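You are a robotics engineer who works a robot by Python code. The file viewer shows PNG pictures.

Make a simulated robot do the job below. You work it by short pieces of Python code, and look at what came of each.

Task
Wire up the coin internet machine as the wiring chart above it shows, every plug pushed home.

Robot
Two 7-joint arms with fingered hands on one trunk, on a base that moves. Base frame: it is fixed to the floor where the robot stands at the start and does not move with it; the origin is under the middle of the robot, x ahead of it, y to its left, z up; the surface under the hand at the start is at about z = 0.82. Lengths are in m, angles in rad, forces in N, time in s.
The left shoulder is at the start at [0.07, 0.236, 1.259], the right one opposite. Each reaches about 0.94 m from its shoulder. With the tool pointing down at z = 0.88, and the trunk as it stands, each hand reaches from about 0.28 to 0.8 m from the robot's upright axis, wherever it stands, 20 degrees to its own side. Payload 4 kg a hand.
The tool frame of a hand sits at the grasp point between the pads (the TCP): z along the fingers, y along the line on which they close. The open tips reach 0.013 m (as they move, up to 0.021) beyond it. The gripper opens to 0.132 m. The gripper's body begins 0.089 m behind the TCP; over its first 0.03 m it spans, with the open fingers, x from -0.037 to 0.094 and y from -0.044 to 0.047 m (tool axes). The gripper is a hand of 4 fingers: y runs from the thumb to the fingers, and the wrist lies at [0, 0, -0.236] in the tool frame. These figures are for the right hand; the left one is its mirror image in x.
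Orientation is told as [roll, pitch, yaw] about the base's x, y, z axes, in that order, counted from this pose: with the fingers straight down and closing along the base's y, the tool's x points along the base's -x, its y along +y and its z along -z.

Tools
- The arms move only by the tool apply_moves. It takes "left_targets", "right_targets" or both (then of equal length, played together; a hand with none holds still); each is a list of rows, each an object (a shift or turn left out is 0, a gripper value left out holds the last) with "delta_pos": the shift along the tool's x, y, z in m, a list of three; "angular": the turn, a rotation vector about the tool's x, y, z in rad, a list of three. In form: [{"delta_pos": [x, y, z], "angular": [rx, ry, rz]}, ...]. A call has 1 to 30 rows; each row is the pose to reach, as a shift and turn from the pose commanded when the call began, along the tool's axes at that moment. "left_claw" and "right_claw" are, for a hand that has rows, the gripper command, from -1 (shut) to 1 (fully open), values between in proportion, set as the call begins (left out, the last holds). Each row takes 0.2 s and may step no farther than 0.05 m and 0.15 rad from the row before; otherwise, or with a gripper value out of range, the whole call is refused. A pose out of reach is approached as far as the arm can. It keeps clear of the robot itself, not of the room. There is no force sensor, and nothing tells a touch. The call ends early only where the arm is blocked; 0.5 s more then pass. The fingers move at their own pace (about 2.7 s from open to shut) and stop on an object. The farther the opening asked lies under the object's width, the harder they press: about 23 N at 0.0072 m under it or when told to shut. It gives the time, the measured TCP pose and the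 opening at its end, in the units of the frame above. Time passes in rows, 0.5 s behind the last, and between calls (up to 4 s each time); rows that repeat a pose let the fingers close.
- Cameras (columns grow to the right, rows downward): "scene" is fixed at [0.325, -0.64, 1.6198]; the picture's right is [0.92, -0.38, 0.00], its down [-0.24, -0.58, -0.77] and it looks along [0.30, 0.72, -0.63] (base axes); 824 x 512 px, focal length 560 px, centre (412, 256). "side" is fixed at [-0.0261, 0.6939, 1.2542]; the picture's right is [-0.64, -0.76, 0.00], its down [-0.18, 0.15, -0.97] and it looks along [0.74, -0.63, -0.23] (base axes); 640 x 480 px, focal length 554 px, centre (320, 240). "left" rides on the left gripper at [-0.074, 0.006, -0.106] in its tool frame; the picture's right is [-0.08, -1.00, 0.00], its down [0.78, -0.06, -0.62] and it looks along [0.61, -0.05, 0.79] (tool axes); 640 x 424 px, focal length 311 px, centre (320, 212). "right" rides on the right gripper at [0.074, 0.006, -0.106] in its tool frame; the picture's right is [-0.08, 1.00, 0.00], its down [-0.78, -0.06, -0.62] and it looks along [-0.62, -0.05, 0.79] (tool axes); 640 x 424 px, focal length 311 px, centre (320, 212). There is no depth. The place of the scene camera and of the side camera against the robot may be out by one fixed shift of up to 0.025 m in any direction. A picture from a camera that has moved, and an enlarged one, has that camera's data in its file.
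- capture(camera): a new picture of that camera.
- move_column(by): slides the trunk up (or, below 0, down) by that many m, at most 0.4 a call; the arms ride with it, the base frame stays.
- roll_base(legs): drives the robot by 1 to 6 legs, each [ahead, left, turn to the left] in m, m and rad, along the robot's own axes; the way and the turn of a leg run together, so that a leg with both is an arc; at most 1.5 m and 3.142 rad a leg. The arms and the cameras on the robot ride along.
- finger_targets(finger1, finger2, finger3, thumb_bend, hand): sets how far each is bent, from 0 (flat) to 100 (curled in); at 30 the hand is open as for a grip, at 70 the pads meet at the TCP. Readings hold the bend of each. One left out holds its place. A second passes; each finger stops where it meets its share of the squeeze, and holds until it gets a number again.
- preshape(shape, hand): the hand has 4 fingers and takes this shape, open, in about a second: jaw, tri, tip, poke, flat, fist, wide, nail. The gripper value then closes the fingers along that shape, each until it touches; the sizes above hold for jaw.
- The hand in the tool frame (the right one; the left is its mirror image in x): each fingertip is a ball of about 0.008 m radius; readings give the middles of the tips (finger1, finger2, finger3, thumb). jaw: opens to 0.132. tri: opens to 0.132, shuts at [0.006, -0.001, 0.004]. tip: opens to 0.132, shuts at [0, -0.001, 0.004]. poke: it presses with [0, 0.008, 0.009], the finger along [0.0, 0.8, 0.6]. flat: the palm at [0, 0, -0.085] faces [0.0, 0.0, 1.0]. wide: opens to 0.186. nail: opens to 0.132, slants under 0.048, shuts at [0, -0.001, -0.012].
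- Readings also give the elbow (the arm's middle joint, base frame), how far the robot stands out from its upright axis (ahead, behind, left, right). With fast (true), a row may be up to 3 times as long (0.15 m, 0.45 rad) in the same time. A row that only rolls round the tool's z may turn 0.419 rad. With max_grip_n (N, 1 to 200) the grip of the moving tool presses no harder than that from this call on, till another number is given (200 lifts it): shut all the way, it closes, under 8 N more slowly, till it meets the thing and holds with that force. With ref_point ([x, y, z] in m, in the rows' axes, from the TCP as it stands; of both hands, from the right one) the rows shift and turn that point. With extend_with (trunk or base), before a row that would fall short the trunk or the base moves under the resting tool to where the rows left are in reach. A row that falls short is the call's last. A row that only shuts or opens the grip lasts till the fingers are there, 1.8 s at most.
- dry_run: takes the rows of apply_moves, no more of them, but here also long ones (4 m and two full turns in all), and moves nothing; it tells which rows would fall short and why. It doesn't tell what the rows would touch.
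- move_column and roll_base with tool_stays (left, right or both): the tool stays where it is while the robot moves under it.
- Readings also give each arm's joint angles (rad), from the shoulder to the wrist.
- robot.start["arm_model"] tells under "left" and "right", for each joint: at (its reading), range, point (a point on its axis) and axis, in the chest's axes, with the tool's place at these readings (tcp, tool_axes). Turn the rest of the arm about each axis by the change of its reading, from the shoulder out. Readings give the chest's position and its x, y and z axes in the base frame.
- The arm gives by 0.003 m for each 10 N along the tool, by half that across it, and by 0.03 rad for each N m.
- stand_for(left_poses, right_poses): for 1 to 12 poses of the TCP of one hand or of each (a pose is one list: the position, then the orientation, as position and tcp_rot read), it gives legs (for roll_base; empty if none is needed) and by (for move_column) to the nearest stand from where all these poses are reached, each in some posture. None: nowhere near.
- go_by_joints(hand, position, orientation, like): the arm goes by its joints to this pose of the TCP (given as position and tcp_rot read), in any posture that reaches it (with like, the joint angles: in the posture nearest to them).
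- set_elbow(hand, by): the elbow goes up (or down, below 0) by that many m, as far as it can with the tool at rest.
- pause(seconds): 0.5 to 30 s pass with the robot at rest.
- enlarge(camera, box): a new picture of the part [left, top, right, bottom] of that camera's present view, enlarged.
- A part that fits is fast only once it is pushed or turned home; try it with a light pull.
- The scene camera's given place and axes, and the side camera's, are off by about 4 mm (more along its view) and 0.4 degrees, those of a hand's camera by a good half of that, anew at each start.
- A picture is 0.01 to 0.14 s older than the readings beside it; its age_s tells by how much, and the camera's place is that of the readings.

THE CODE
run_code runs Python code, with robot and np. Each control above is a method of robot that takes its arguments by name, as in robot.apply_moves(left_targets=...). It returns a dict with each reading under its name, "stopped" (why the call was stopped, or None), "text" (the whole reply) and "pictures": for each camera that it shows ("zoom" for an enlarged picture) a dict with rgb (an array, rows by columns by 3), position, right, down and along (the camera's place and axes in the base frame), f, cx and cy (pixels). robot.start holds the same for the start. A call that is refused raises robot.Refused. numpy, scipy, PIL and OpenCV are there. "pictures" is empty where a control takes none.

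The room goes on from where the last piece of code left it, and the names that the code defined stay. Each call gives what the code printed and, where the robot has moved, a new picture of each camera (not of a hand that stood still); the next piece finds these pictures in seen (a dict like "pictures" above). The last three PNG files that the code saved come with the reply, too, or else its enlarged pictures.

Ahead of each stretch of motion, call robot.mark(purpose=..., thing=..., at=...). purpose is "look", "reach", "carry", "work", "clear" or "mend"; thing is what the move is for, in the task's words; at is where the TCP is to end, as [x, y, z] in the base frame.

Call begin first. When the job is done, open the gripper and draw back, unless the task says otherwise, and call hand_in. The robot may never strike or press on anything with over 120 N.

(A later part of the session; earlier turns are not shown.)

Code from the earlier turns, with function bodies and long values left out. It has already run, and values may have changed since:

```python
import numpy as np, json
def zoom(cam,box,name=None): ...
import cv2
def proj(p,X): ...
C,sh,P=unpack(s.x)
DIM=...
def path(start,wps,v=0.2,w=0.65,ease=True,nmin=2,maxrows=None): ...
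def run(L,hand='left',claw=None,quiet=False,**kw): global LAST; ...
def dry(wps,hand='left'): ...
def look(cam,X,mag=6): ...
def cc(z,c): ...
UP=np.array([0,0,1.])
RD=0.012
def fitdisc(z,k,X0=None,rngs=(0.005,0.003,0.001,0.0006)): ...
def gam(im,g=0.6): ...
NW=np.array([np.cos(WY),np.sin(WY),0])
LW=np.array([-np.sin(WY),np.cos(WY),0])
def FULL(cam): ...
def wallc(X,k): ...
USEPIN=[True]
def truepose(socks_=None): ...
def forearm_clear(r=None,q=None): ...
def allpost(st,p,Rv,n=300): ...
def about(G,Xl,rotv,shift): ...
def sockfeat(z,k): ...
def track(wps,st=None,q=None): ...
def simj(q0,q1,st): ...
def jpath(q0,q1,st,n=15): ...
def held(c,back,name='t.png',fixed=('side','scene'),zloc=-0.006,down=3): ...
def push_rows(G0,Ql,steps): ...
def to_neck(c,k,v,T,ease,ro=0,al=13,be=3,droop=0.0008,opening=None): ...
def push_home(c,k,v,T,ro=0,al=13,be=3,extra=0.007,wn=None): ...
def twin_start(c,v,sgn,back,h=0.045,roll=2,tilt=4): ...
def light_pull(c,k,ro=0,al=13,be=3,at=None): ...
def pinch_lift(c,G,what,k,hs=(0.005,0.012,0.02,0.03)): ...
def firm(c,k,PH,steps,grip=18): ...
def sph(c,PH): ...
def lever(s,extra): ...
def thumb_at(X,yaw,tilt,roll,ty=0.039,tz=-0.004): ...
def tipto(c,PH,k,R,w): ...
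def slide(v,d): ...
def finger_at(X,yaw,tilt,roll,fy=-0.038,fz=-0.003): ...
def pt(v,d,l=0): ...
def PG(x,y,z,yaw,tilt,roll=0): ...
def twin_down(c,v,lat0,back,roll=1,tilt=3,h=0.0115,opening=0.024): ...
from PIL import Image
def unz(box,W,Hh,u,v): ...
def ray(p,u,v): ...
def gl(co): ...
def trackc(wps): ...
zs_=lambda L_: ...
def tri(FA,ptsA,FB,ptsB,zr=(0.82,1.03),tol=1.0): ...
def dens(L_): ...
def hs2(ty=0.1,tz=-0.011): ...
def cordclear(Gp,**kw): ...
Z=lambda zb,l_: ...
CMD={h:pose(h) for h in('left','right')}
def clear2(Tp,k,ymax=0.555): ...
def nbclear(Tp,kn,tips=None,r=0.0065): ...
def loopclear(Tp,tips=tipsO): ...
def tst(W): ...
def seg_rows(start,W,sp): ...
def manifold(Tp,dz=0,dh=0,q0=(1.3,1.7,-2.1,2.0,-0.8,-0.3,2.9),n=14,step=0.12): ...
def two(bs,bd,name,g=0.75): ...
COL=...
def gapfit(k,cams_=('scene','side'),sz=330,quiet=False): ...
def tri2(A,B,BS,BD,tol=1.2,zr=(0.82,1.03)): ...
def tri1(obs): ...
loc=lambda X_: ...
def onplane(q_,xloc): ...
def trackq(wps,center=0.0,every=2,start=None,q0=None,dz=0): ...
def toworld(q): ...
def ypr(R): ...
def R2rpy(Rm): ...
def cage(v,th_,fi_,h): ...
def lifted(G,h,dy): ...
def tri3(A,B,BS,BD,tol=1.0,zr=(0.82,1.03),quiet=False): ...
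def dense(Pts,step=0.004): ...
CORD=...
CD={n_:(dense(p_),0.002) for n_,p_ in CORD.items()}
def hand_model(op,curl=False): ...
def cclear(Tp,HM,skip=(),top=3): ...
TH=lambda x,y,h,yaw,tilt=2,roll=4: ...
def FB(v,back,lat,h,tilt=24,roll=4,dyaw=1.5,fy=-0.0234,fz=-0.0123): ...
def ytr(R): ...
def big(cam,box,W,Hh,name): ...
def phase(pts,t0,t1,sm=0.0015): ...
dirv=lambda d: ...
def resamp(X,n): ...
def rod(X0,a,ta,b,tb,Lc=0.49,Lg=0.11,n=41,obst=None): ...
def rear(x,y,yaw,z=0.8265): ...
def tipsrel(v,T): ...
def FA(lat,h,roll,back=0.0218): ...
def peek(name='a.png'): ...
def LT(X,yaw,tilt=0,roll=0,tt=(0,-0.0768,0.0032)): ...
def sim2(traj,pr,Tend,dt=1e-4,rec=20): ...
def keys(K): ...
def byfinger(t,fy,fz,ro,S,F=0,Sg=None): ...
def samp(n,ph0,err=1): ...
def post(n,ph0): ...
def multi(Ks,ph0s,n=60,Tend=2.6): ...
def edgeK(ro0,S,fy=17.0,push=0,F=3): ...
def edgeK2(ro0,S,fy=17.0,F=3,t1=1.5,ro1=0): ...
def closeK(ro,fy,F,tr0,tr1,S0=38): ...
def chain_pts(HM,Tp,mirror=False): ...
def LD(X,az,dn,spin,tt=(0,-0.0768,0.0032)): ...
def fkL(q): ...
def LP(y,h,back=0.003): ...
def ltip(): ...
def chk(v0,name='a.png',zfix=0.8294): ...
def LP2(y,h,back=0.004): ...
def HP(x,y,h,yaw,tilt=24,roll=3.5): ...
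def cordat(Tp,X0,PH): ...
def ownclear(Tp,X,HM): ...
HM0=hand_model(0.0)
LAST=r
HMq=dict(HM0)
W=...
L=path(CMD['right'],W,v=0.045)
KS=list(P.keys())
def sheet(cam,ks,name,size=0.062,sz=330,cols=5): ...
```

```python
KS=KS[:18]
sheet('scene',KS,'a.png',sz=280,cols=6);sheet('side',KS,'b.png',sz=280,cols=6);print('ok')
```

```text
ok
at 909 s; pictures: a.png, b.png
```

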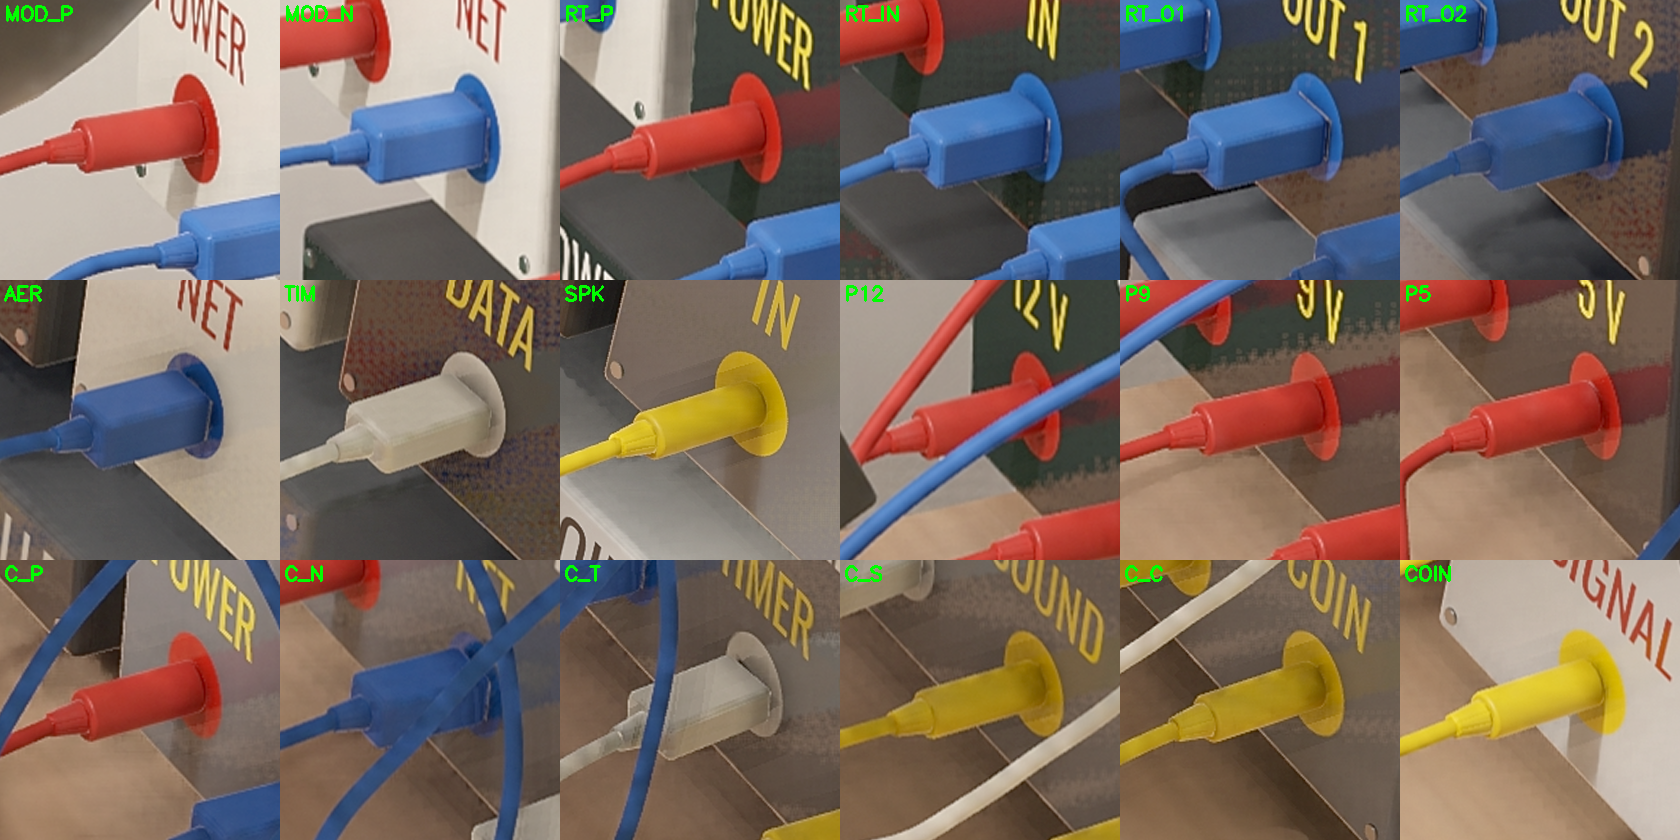

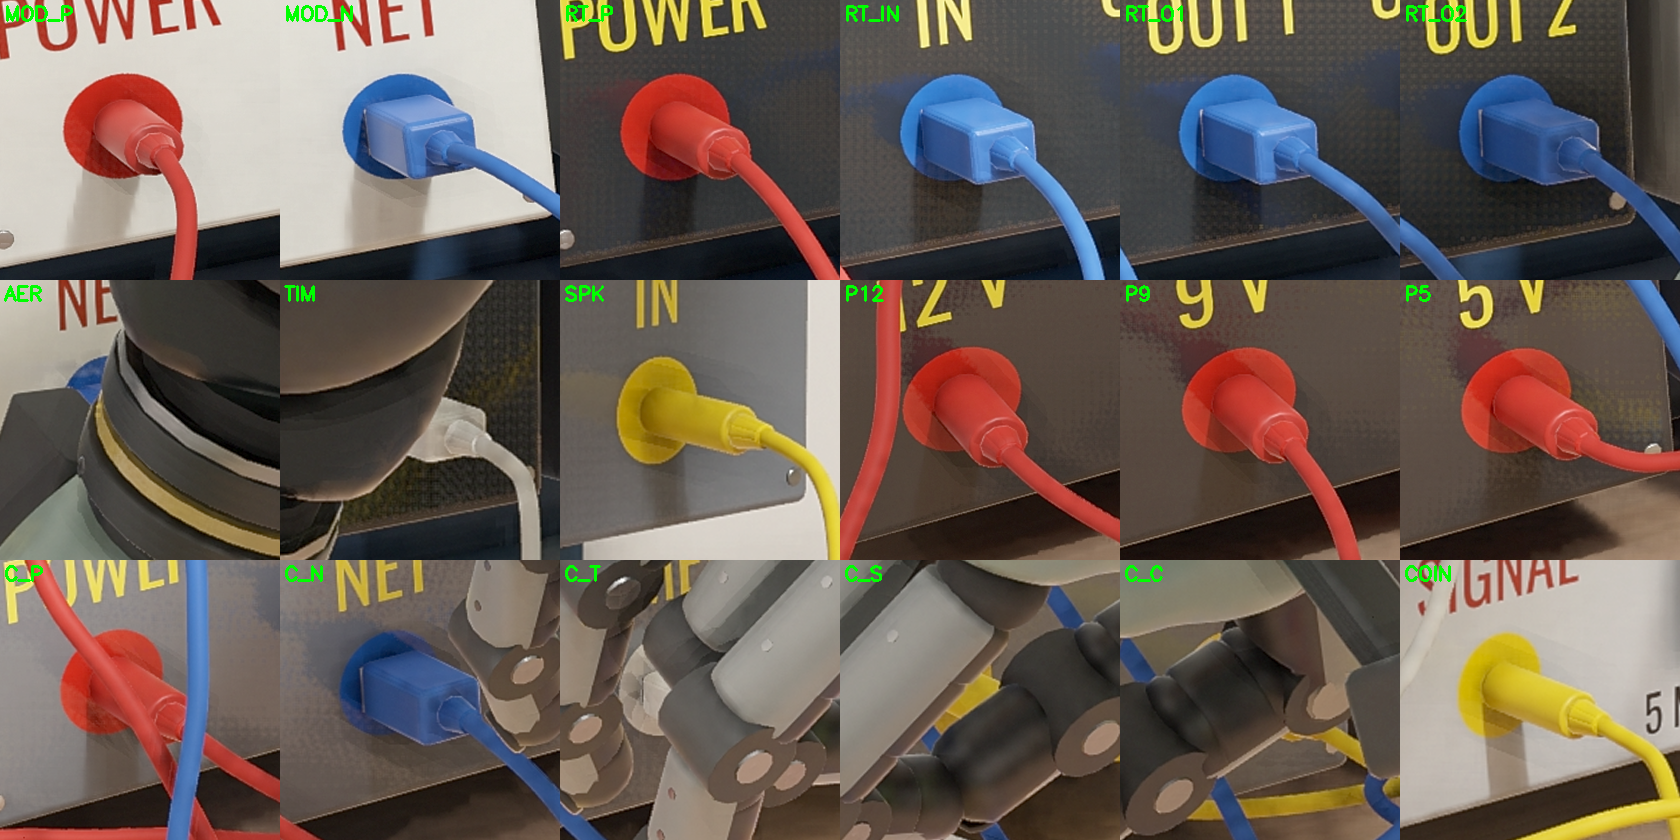

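```python
USEPIN[0]=False
for k_ in KS:
    try: gapfit(k_,cams_=('scene','side') if k_ not in('AER','TIM','C_T','C_S','C_C') else ('scene',))
    except Exception as e: print(k_,'fail',e)
def sheet2(cam,ks,name,size=0.036,sz=420,cols=4,off=0.004):
    tl=[]
    for k_ in ks:
        X=P[k_]-NW*off;z=look(cam,X,6);q=proj(z,X);s=size*z['f']/((X-z['position'])@z['along']);sc_=sz/s
        M=np.array([[sc_,0,sz/2-q[0]*sc_],[0,sc_,sz/2-q[1]*sc_]]);g=np.ascontiguousarray(gam(cv2.warpAffine(z['rgb'],M,(sz,sz),flags=cv2.INTER_CUBIC),0.7))
        cv2.putText(g,k_,(4,20),cv2.FONT_HERSHEY_SIMPLEX,0.65,(0,255,0),2);tl.append(g)
    while len(tl)%cols: tl.append(np.zeros_like(tl[0]))
    Image.fromarray(np.vstack([np.hstack(tl[i:i+cols]) for i in range(0,len(tl),cols)])).save(name)
sheet2('scene',['MOD_N','RT_IN','RT_O1','RT_O2','AER','C_N','C_T','TIM'],'a.png')
```

```text
MOD_P  gap -0.49  off (l,u) 0.15 0.11 nose-up -2.1 left -0.5 roll 0.0 [(42, 0.25), (14, 0.11)]
MOD_N  gap 1.01  off (l,u) -0.24 0.57 nose-up -1.6 left 0.9 roll -1.5 [(40, 0.05), (32, 0.07)]
RT_P   gap 0.41  off (l,u) 0.17 0.35 nose-up 1.3 left 0.7 roll 0.0 [(39, 0.13), (17, 0.16)]
RT_IN  gap 1.71  off (l,u) -0.55 -0.31 nose-up -0.5 left -0.9 roll -3.8 [(29, 0.13), (28, 0.12)]
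RT_O1  gap 2.35  off (l,u) -0.62 0.39 nose-up 0.4 left -1.3 roll 1.0 [(45, 0.34), (25, 0.21)]
RT_O2  gap 1.00  off (l,u) -0.64 0.40 nose-up 2.3 left -0.6 roll -1.0 [(49, 0.16), (23, 0.22)]
AER    gap 0.33  off (l,u) 0.24 0.24 nose-up 1.8 left -2.5 roll -4.5 [(51, 0.11)]
TIM    gap 1.49  off (l,u) 0.19 0.10 nose-up 3.0 left -0.6 roll -14.2 [(25, 0.07)]
SPK    gap -0.13  off (l,u) -0.26 0.28 nose-up 0.3 left -1.2 roll -0.0 [(52, 0.11), (20, 0.1)]
P12    gap 0.14  off (l,u) 0.14 0.33 nose-up 1.5 left 0.9 roll -0.0 [(29, 0.19), (21, 0.05)]
P9     gap 0.56  off (l,u) 0.21 0.42 nose-up -0.9 left 0.1 roll 0.0 [(39, 0.25), (20, 0.17)]
P5     gap 1.72  off (l,u) 0.11 0.32 nose-up -1.8 left 2.8 roll -0.0 [(37, 0.21), (23, 0.15)]
C_P    gap 0.33  off (l,u) -0.10 0.24 nose-up 0.6 left 0.5 roll -0.0 [(35, 0.07), (10, 0.06)]
C_N    gap 0.85  off (l,u) -0.03 0.39 nose-up -1.6 left 1.4 roll -1.7 [(38, 0.1), (28, 0.14)]
C_T    gap -2.05  off (l,u) -0.11 0.07 nose-up 6.0 left 0.9 roll -10.5 [(22, 0.14)]
C_S    gap -3.17  off (l,u) -0.37 0.79 nose-up 9.9 left -10.3 roll 0.0 [(41, 0.09)]
C_C    gap -2.78  off (l,u) -0.24 0.53 nose-up 9.0 left -6.9 roll 0.0 [(45, 0.11)]
COIN   gap 0.12  off (l,u) 0.11 0.42 nose-up 0.4 left -1.1 roll -0.0 [(51, 0.07), (31, 0.14)]
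at 909 s; pictures: a.png
```

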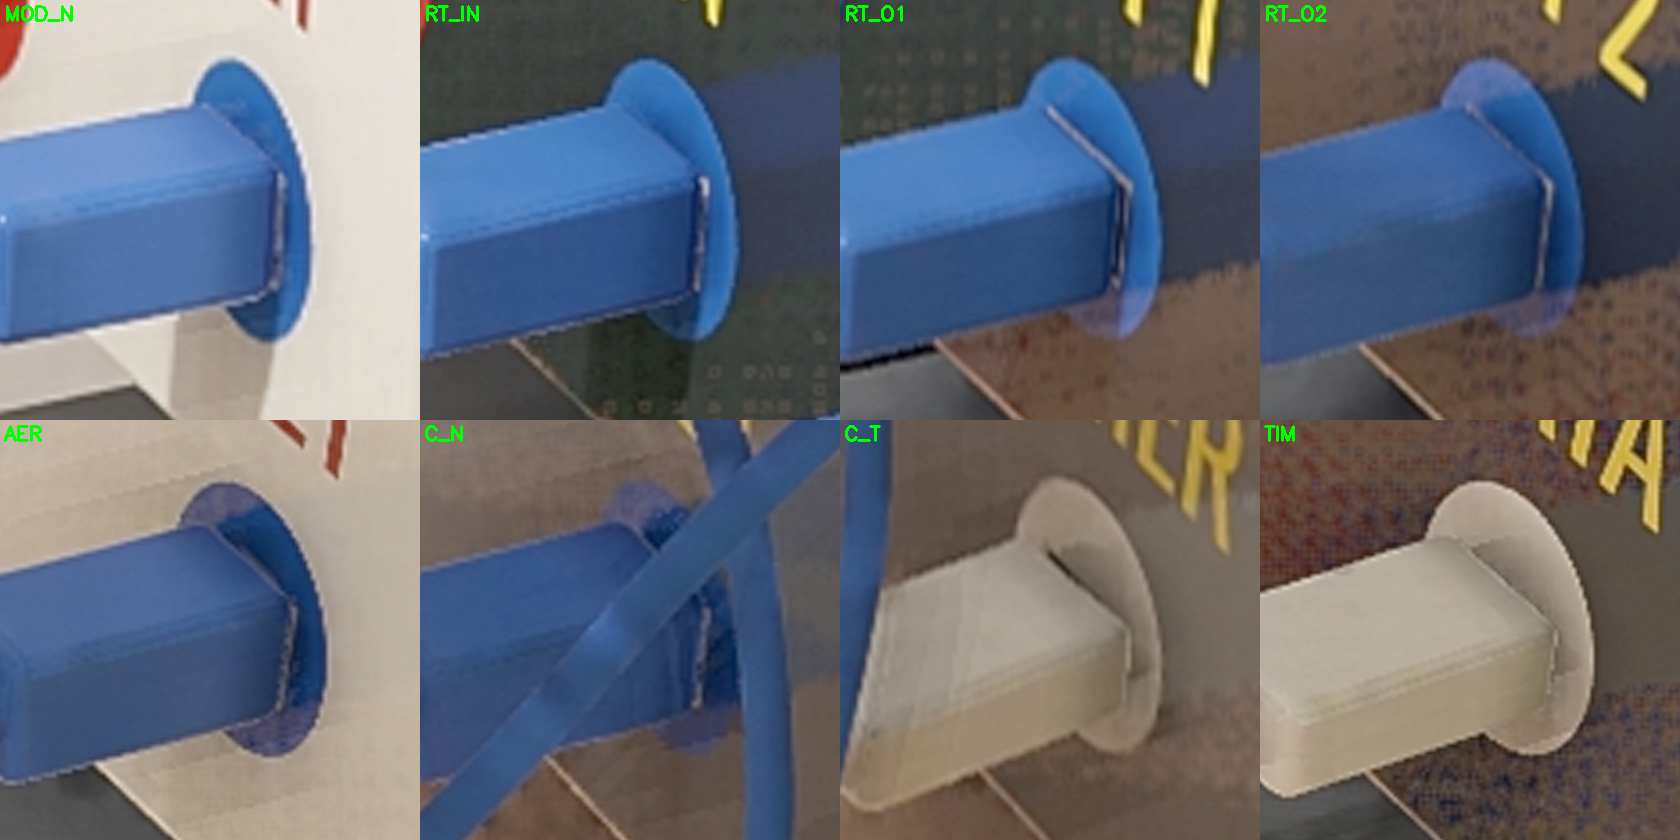

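```python
from scipy.ndimage import gaussian_gradient_magnitude as ggm, map_coordinates as mapc
def avgview(cam,k_,n=4):
    zs_=[look(cam,P[k_]-NW*0.014,6) for i in range(n)];z=dict(zs_[0]);z['rgb']=np.mean([q['rgb'] for q in zs_],0).astype(np.uint8)
    f=fitdisc(z,k_);d=None if f is None else wallc(f[0],k_)
    if f is not None and len(f[2])>15: z['position']=z['position']+P[k_]-f[0]
    return z,d,(0 if f is None else len(f[2]))
VW={}
for k_ in('MOD_N','RT_IN','RT_O1','RT_O2','C_N'):
    for cam in('scene','side'):
        z,d,n_=avgview(cam,k_);VW[k_,cam]=z;print(k_,cam,None if d is None else np.round(d*1e3,2),n_)
tl=[]
def wire(z,k_,gap,sz=520,size=0.05,dl=0,du=0):
    X=P[k_]-NW*0.016;q=proj(z,X);s=size*z['f']/((X-z['position'])@z['along']);sc_=sz/s
    M=np.array([[sc_,0,sz/2-q[0]*sc_+0.5*sc_-0.5],[0,sc_,sz/2-q[1]*sc_+0.5*sc_-0.5]]);g=np.ascontiguousarray(gam(cv2.warpAffine(z['rgb'],M,(sz,sz),flags=cv2.INTER_CUBIC),0.7))
    f_=lambda Y:(proj(z,Y)-q)*sc_+sz/2
    a=np.linspace(0,2*np.pi,60)
    for u,w in f_(P[k_]+RD*(np.outer(np.cos(a),LW)+np.outer(np.sin(a),UP))): cv2.circle(g,(int(round(u)),int(round(w))),1,(255,255,0),-1)
    for x_ in(gap,gap+0.0272):
        for sy in(1,-1):
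            for s2 in(1,-1):
                u,w=f_(P[k_]-NW*x_+LW*sy*0.00685+UP*s2*0.0059);cv2.drawMarker(g,(int(round(u)),int(round(w))),(255,0,0),cv2.MARKER_CROSS,7,1)
    u,w=f_(P[k_]-NW*(gap+0.0352));cv2.drawMarker(g,(int(round(u)),int(round(w))),(255,0,0),cv2.MARKER_CROSS,7,1)
    cv2.putText(g,k_,(4,20),cv2.FONT_HERSHEY_SIMPLEX,0.65,(0,255,0),2);return g
Image.fromarray(np.vstack([np.hstack([wire(VW[k_,cam],k_,0.0) for k_ in('RT_IN','RT_O1','RT_O2')]) for cam in('scene','side')])).save('a.png')
Image.fromarray(np.vstack([np.hstack([wire(VW[k_,cam],k_,0.0) for k_ in('MOD_N','RT_O1','C_N')]) for cam in('scene','side')])).save('b.png')
```

```text
MOD_N scene [ 0.    0.03 -0.1 ] 54
MOD_N side [-0.    0.01  0.08] 52
RT_IN scene [ 0.   -0.59  0.31] 29
RT_IN side [0.   0.29 0.38] 47
RT_O1 scene [-0.    0.1   0.41] 23
RT_O1 side [-0.    0.17  0.03] 49
RT_O2 scene [-0.    0.1   0.14] 21
RT_O2 side [-0.    0.29  0.2 ] 53
C_N scene [0.   0.41 0.37] 7
C_N side [-0.    0.38  0.23] 52
at 909 s; pictures: a.png, b.png
```

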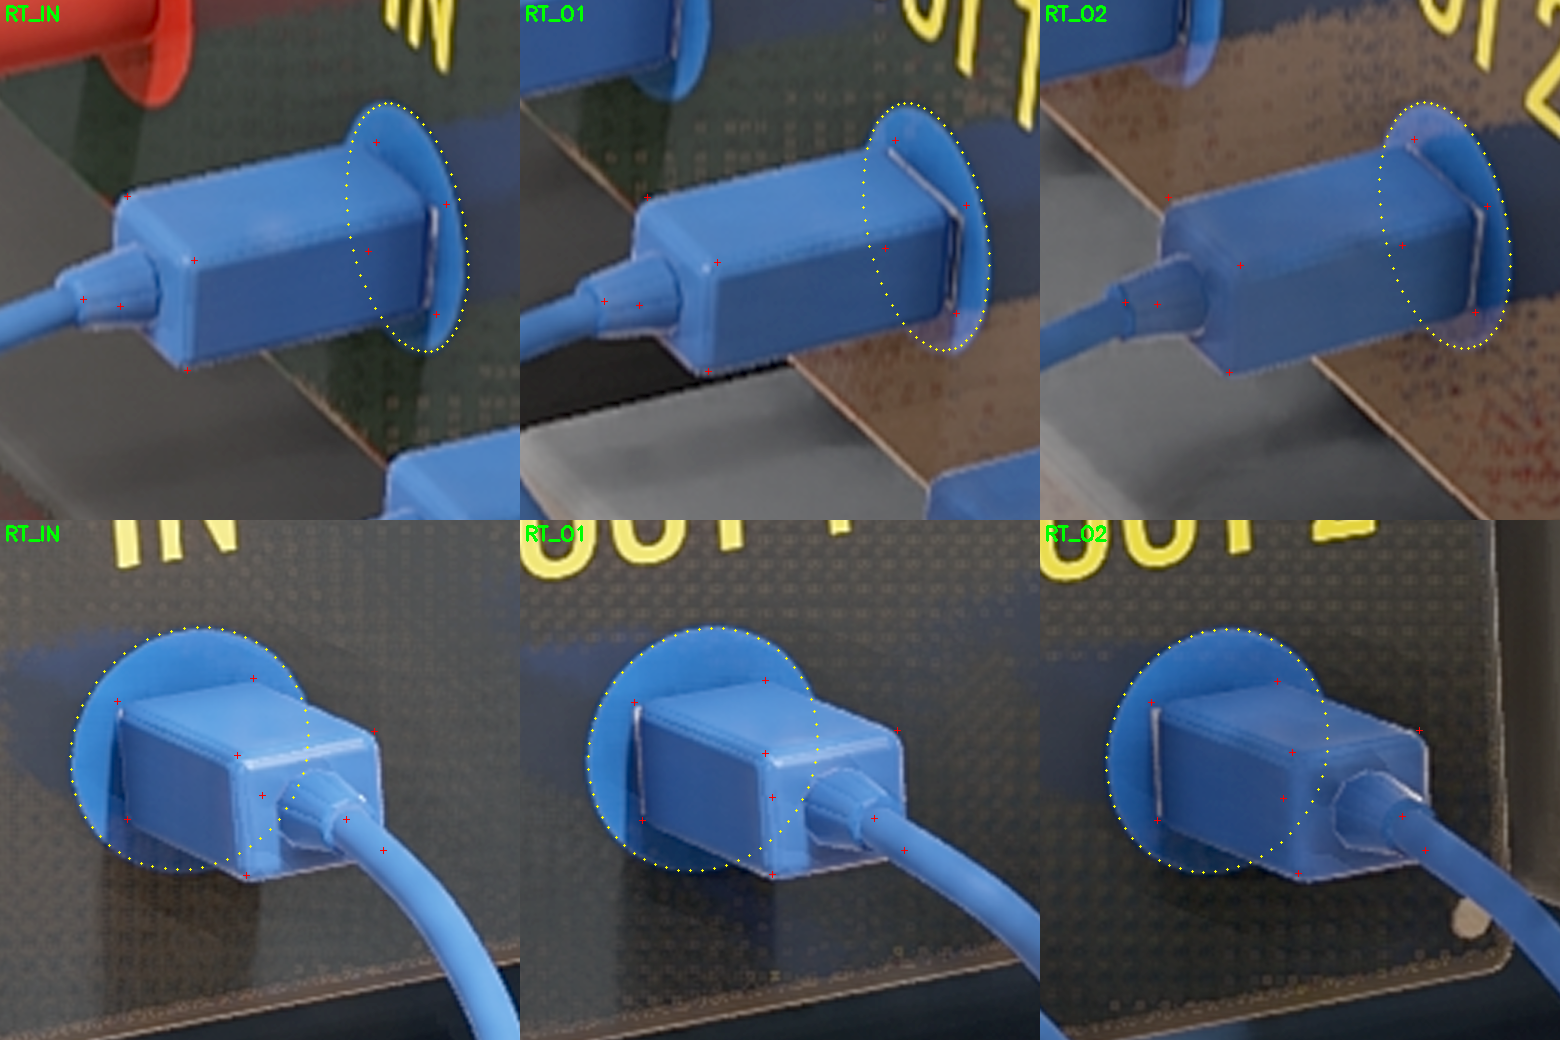

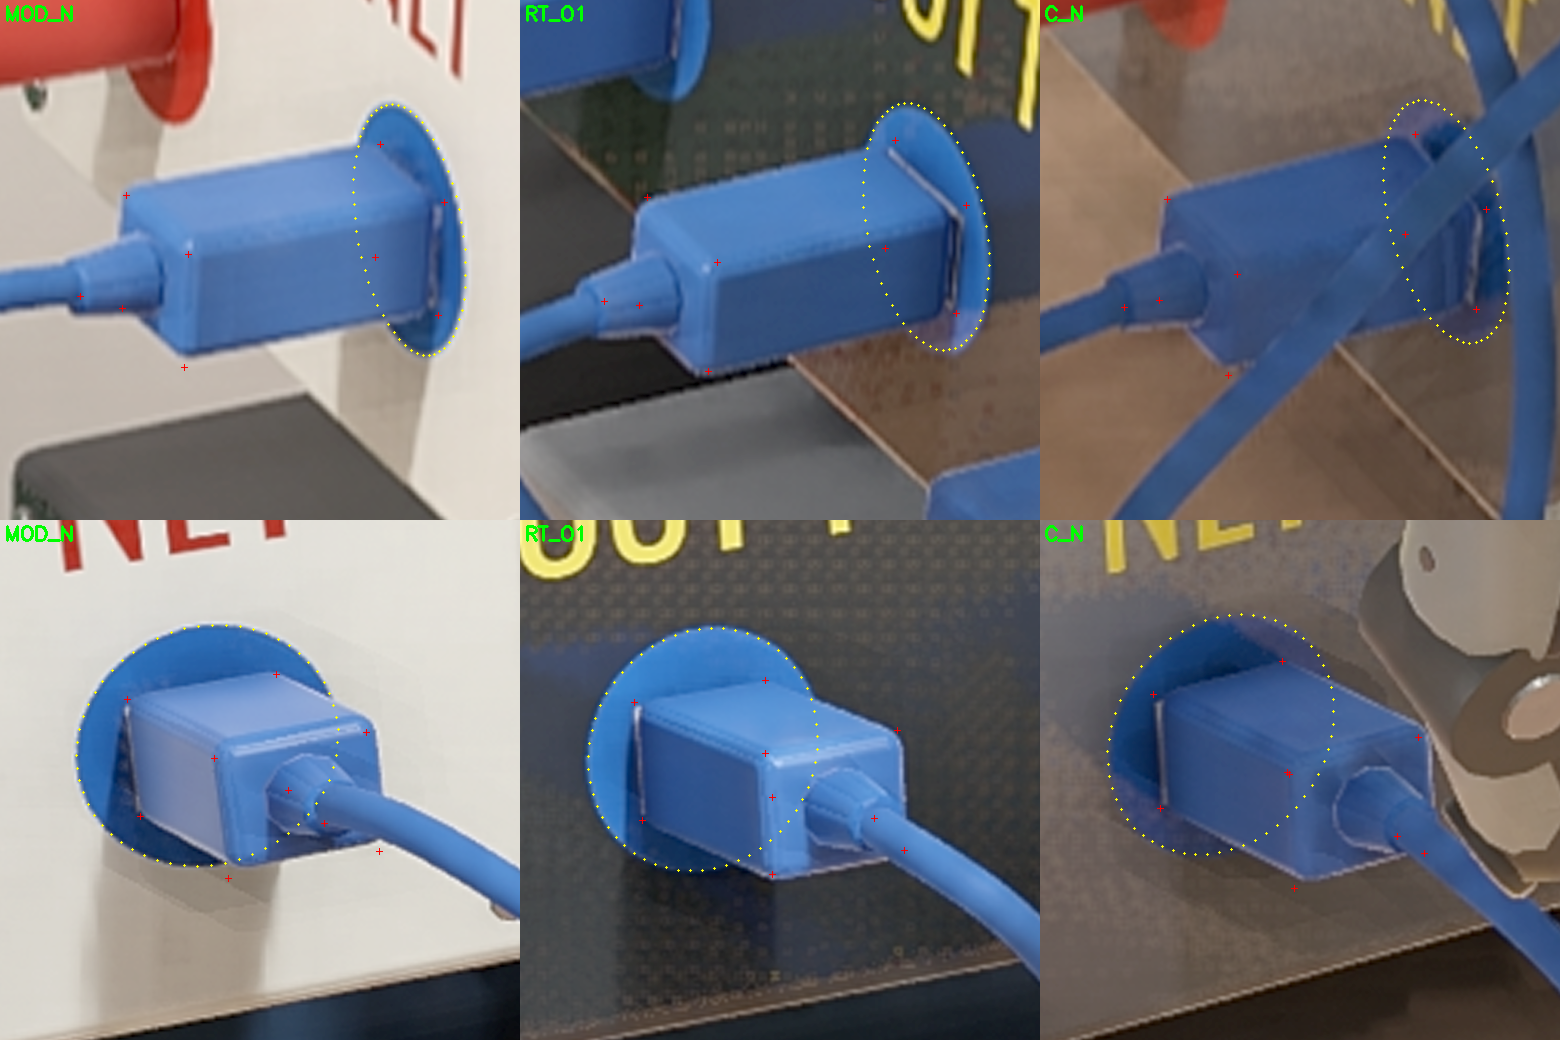

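```python
for k_ in('MOD_P','RT_P','P12','P9','P5','C_P'):
    for cam in('scene','side'):
        z,d,n_=avgview(cam,k_);VW[k_,cam]=z;print(k_,cam,None if d is None else np.round(d*1e3,2),n_)
def wirer(z,k_,gap=0,sz=520,size=0.05):
    c_=COL[k_];X=P[k_]-NW*0.016;q=proj(z,X);s=size*z['f']/((X-z['position'])@z['along']);sc_=sz/s
    M=np.array([[sc_,0,sz/2-q[0]*sc_+0.5*sc_-0.5],[0,sc_,sz/2-q[1]*sc_+0.5*sc_-0.5]]);g=np.ascontiguousarray(gam(cv2.warpAffine(z['rgb'],M,(sz,sz),flags=cv2.INTER_CUBIC),0.7))
    f_=lambda Y:(proj(z,Y)-q)*sc_+sz/2
    a=np.linspace(0,2*np.pi,40);U=np.outer(np.cos(a),LW)+np.outer(np.sin(a),UP)
    for x_,r_,col in((0,RD,(255,255,0)),(gap,DIM[c_][1]/2,(0,255,255)),(gap+DIM[c_][0],DIM[c_][1]/2,(0,255,0)),(gap+DIM[c_][0]+0.008,0.0026,(0,255,0))):
        for u,w in f_(P[k_]-NW*x_+r_*U[::1 if r_>0.003 else 3]): cv2.circle(g,(int(round(u)),int(round(w))),1,col,-1)
    cv2.putText(g,k_,(4,20),cv2.FONT_HERSHEY_SIMPLEX,0.65,(0,255,0),2);return g
Image.fromarray(np.vstack([np.hstack([wirer(VW[k_,cam],k_) for k_ in('P9','P5','C_P')]) for cam in('scene','side')])).save('a.png')
Image.fromarray(np.vstack([np.hstack([wirer(VW[k_,cam],k_) for k_ in('MOD_P','RT_P','P12')]) for cam in('scene','side')])).save('b.png')
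```

```text
MOD_P scene [-0.    0.05 -0.18] 60
MOD_P side [-0.   -0.01  0.02] 61
RT_P scene [-0.   -0.2   0.04] 41
RT_P side [-0.    0.07  0.06] 60
P12 scene [-0.   -0.18  0.12] 34
P12 side [-0.    0.01  0.05] 51
P9 scene [ 0.    0.12 -0.27] 46
P9 side [ 0.   -0.    0.03] 53
P5 scene [-0.   -0.19  0.19] 38
P5 side [ 0.   -0.06  0.02] 51
C_P scene [ 0.   -0.05 -0.03] 57
C_P side [-0.    0.02 -0.06] 55
at 909 s; pictures: a.png, b.png
```

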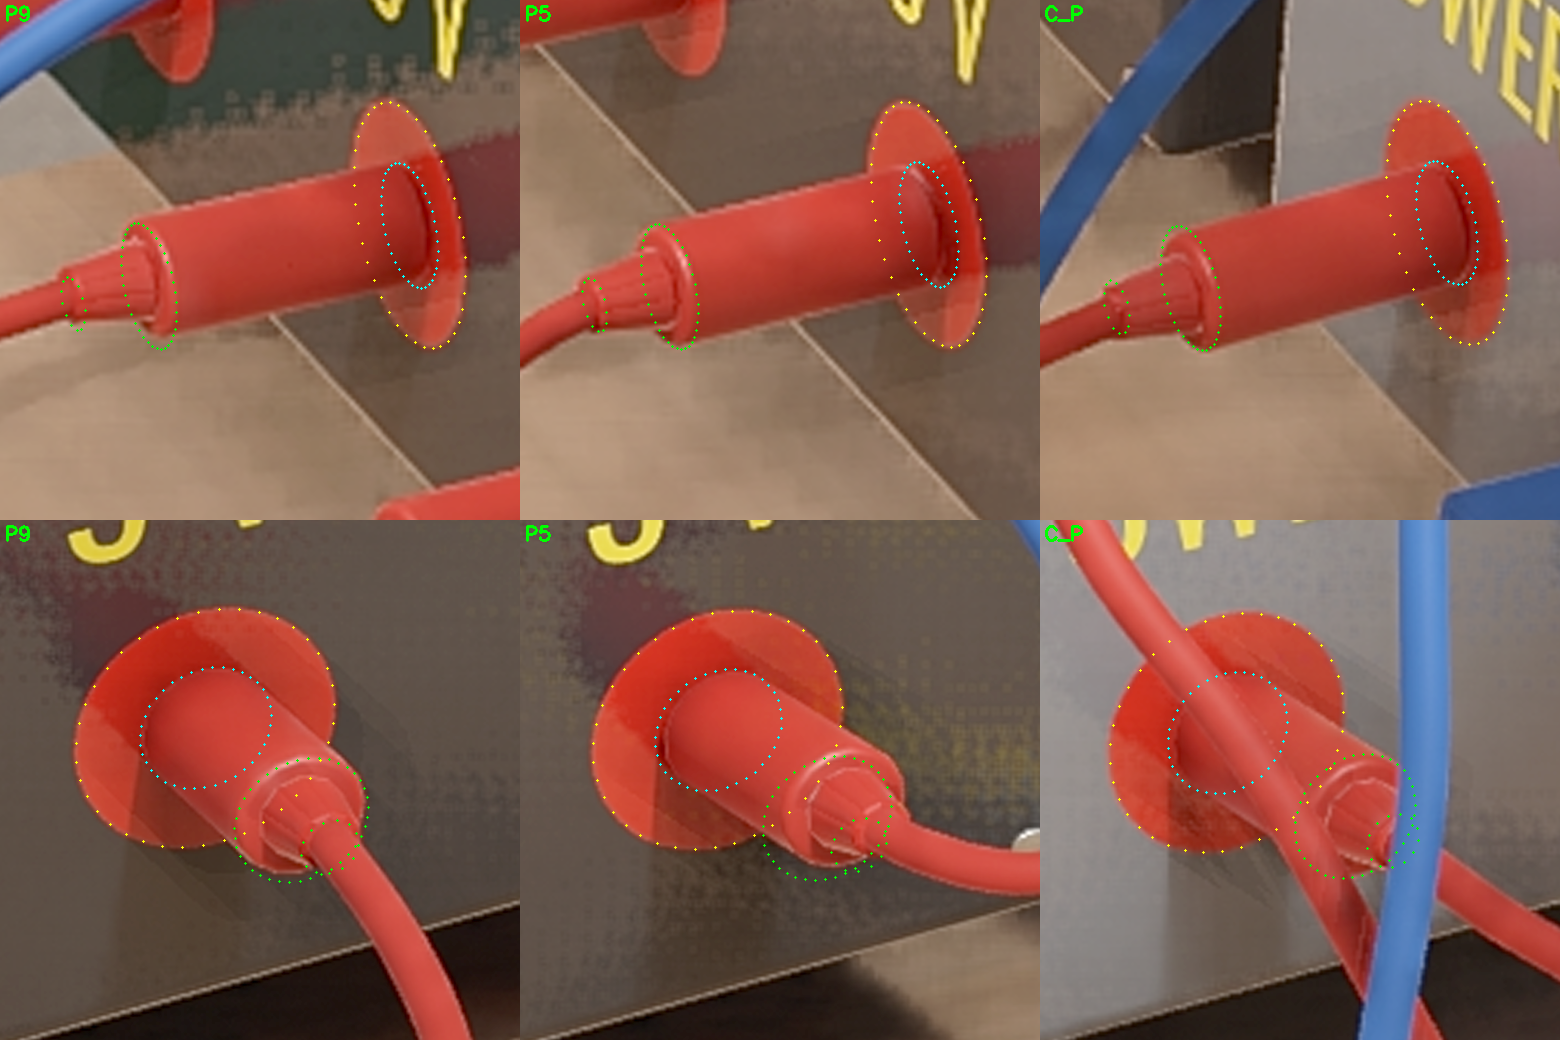

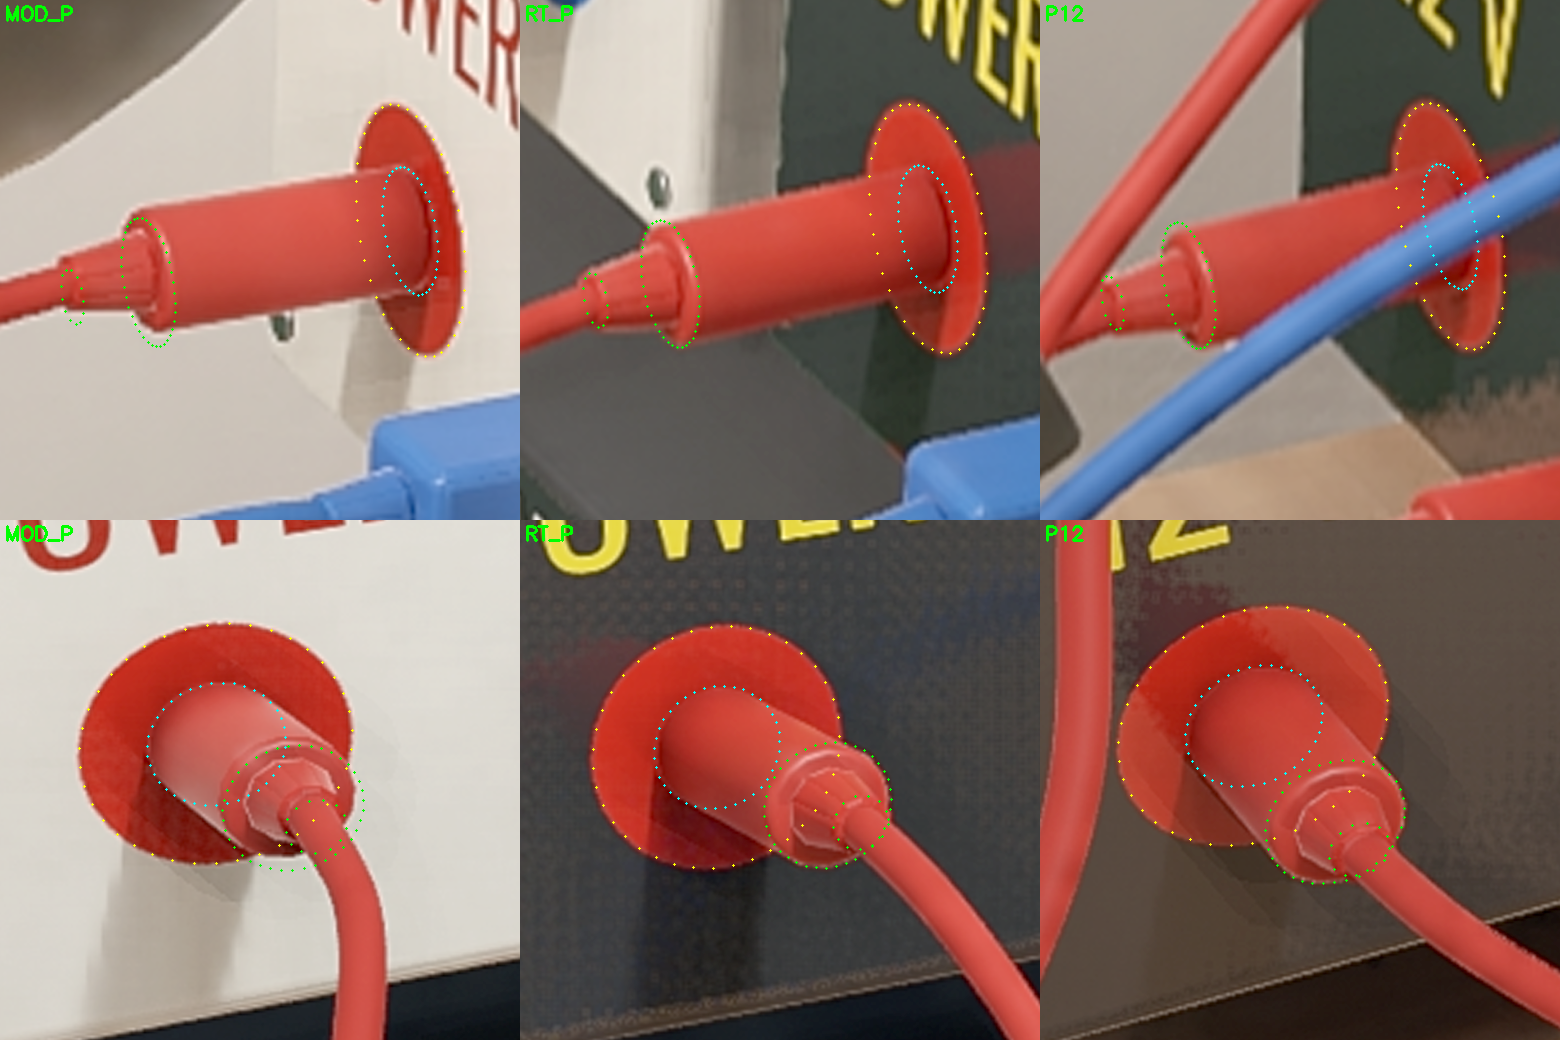

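```python
print(list(CD.keys()), {n_:CD[n_][1] for n_ in CD})
fs=FULL('scene');fd=FULL('side')
BS=[425,160,515,285];BD=[190,225,310,350]
big('scene',BS,1648,1024,'a.png')
z=cc(zoom('scene',[380,110,540,290]),'scene');g=cv2.resize(gam(z['rgb'],0.75),(1648,1024),interpolation=cv2.INTER_CUBIC)
for n_ in CORD:
    for u,w in proj(z,np.array(CORD[n_]))*2: cv2.circle(g,(int(u),int(w)),3,(0,255,0),-1)
Image.fromarray(g).save('b.png')
z=cc(zoom('side',[20,215,320,425]),'side');g=cv2.resize(gam(z['rgb'],0.75),(1280,960),interpolation=cv2.INTER_CUBIC)
for n_ in CORD:
    for u,w in proj(z,np.array(CORD[n_]))*2: cv2.circle(g,(int(u),int(w)),3,(0,255,0),-1)
Image.fromarray(g).save('c.png')
```

```text
['B1', 'R1', 'R5', 'W', 'B2', 'B3up', 'B3low', 'plugs'] {'B1': 0.002, 'R1': 0.002, 'R5': 0.002, 'W': 0.002, 'B2': 0.002, 'B3up': 0.002, 'B3low': 0.002, 'plugs': 0.008}
at 909 s; pictures: a.png, b.png, c.png
```

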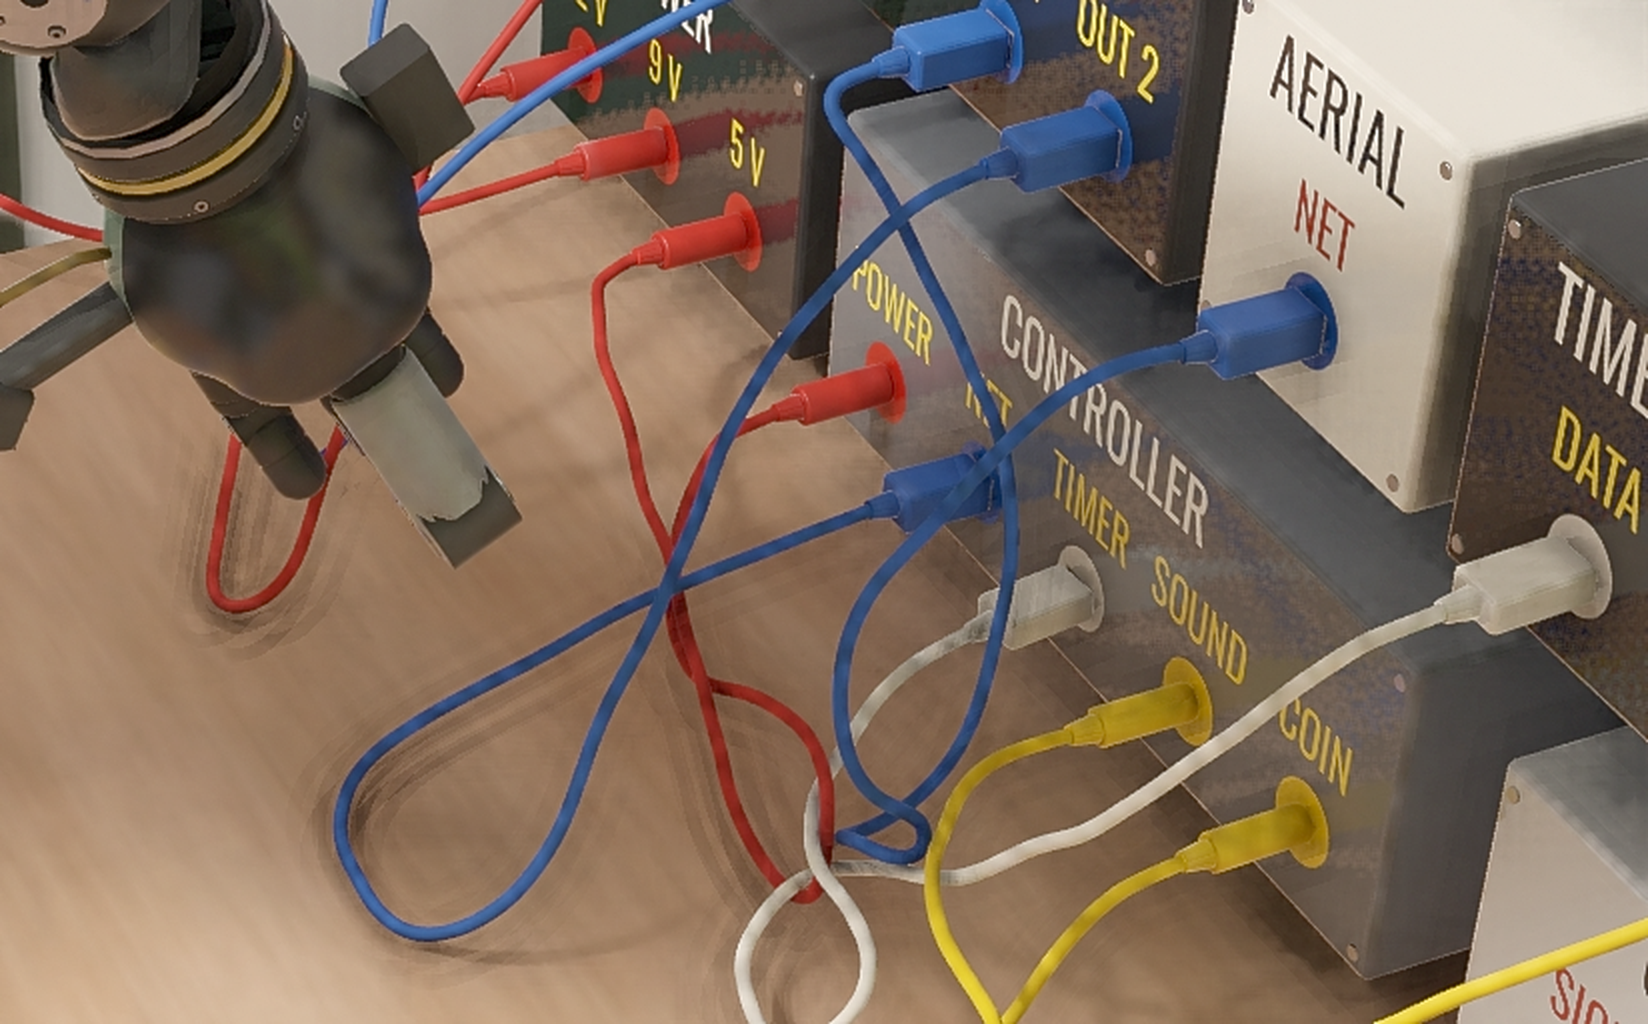

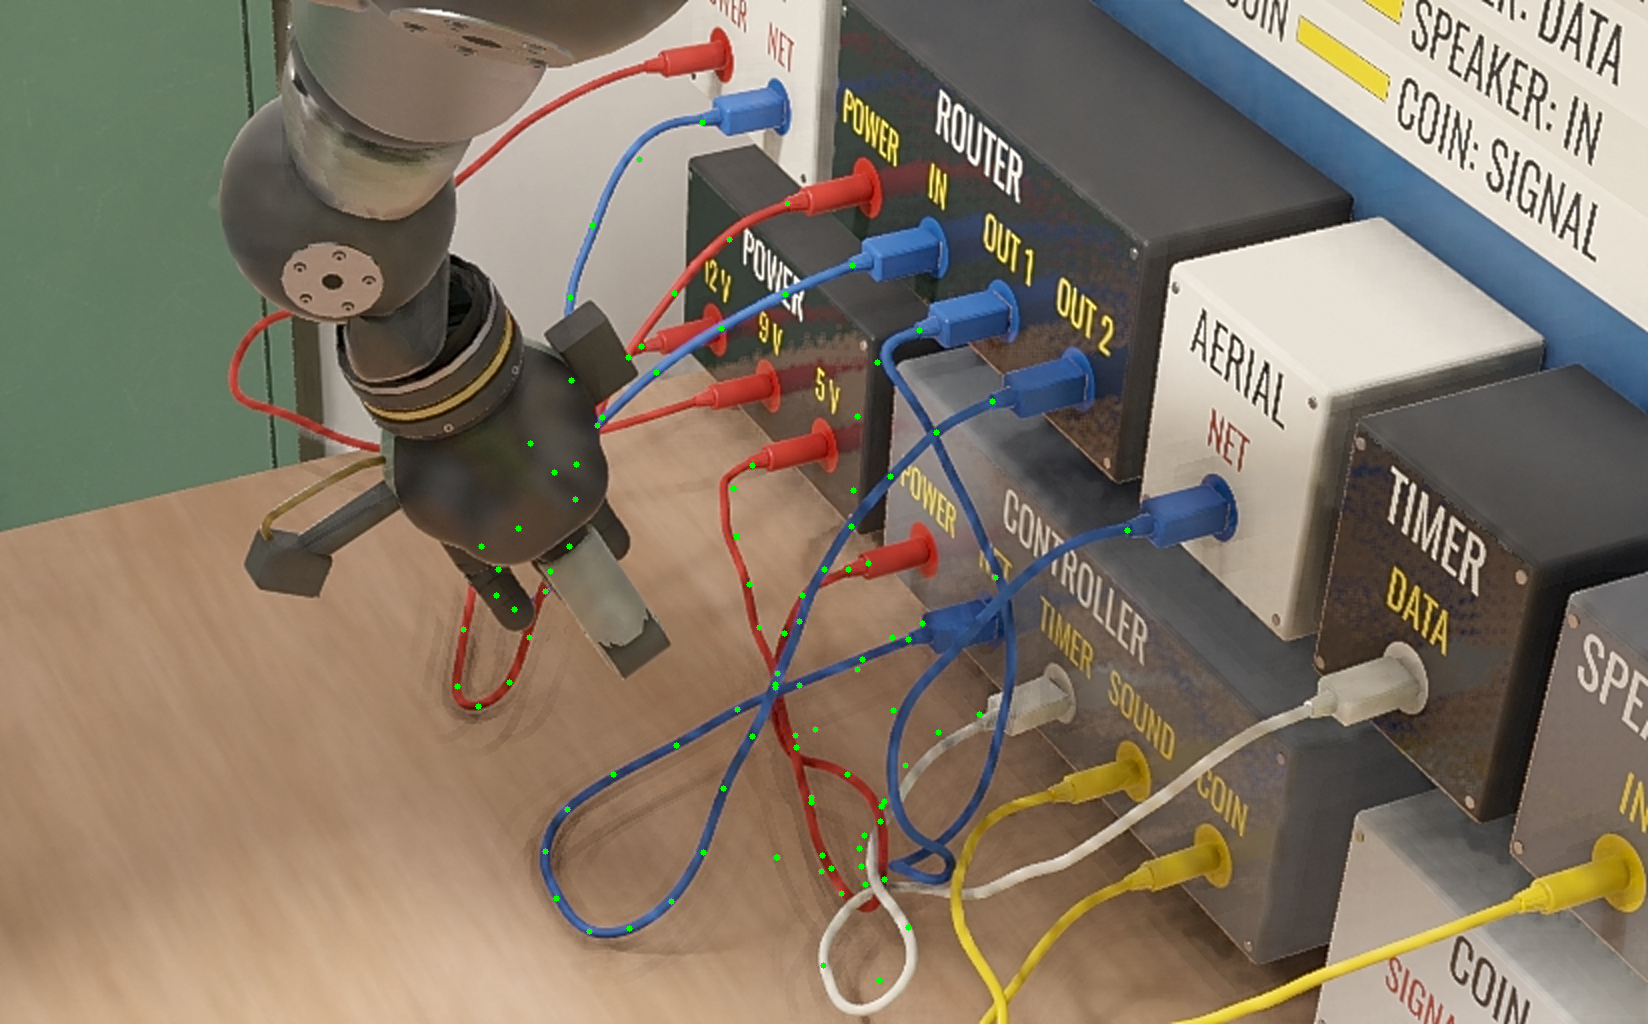

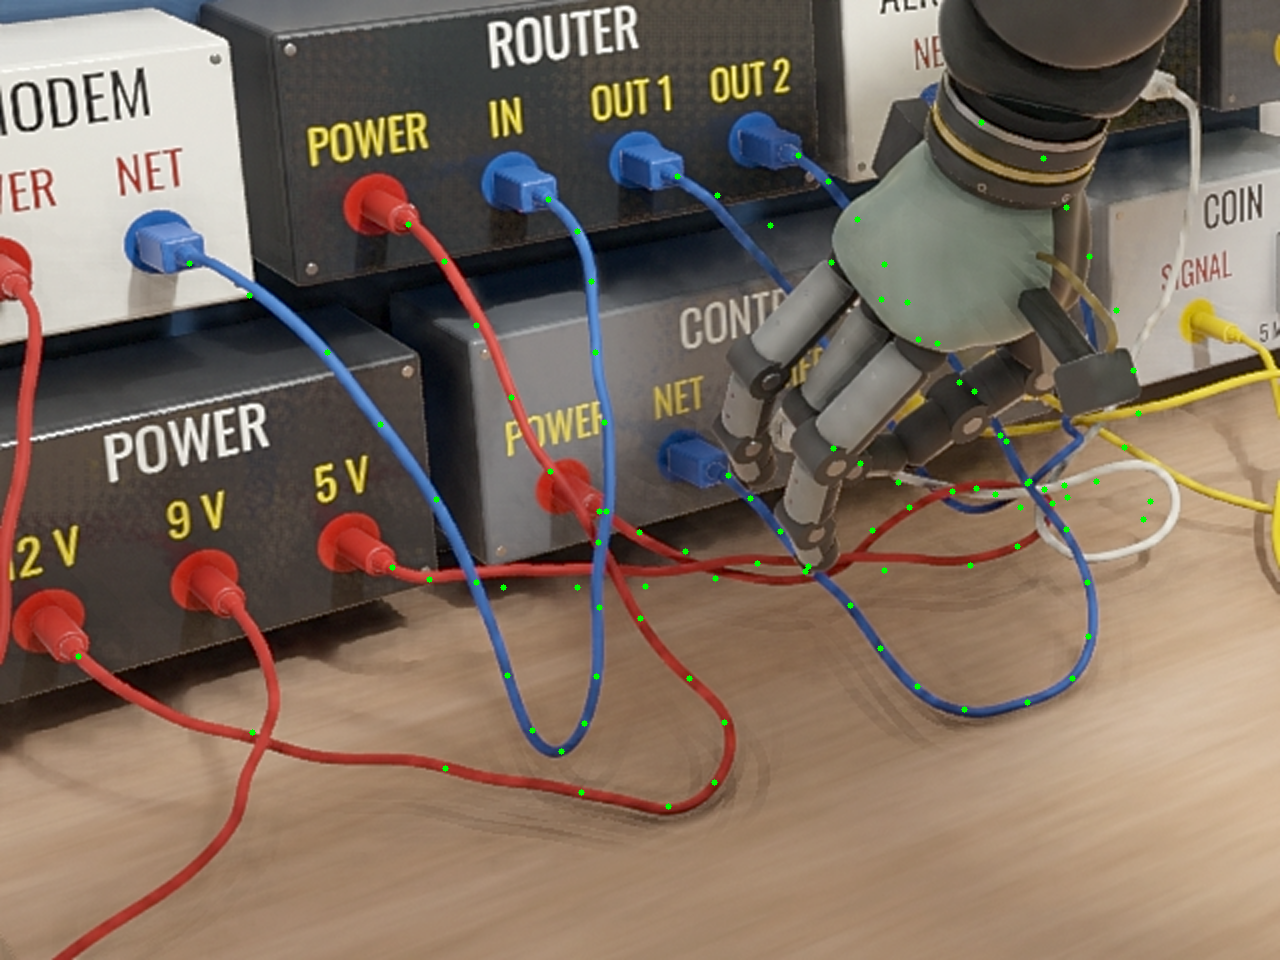

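```python
from PIL import Image
for c in ['scene','side','right']:
    r=robot.capture(camera=c)
    p=r['pictures'][c]
    Image.fromarray(np.asarray(p['rgb']).astype(np.uint8)).resize((p['rgb'].shape[1]*2,p['rgb'].shape[0]*2),Image.LANCZOS).save(f'now_{c}.png')
print(r['text'])
```

```text
taken
at 909 s; pictures: now_scene.png, now_side.png, now_right.png
```

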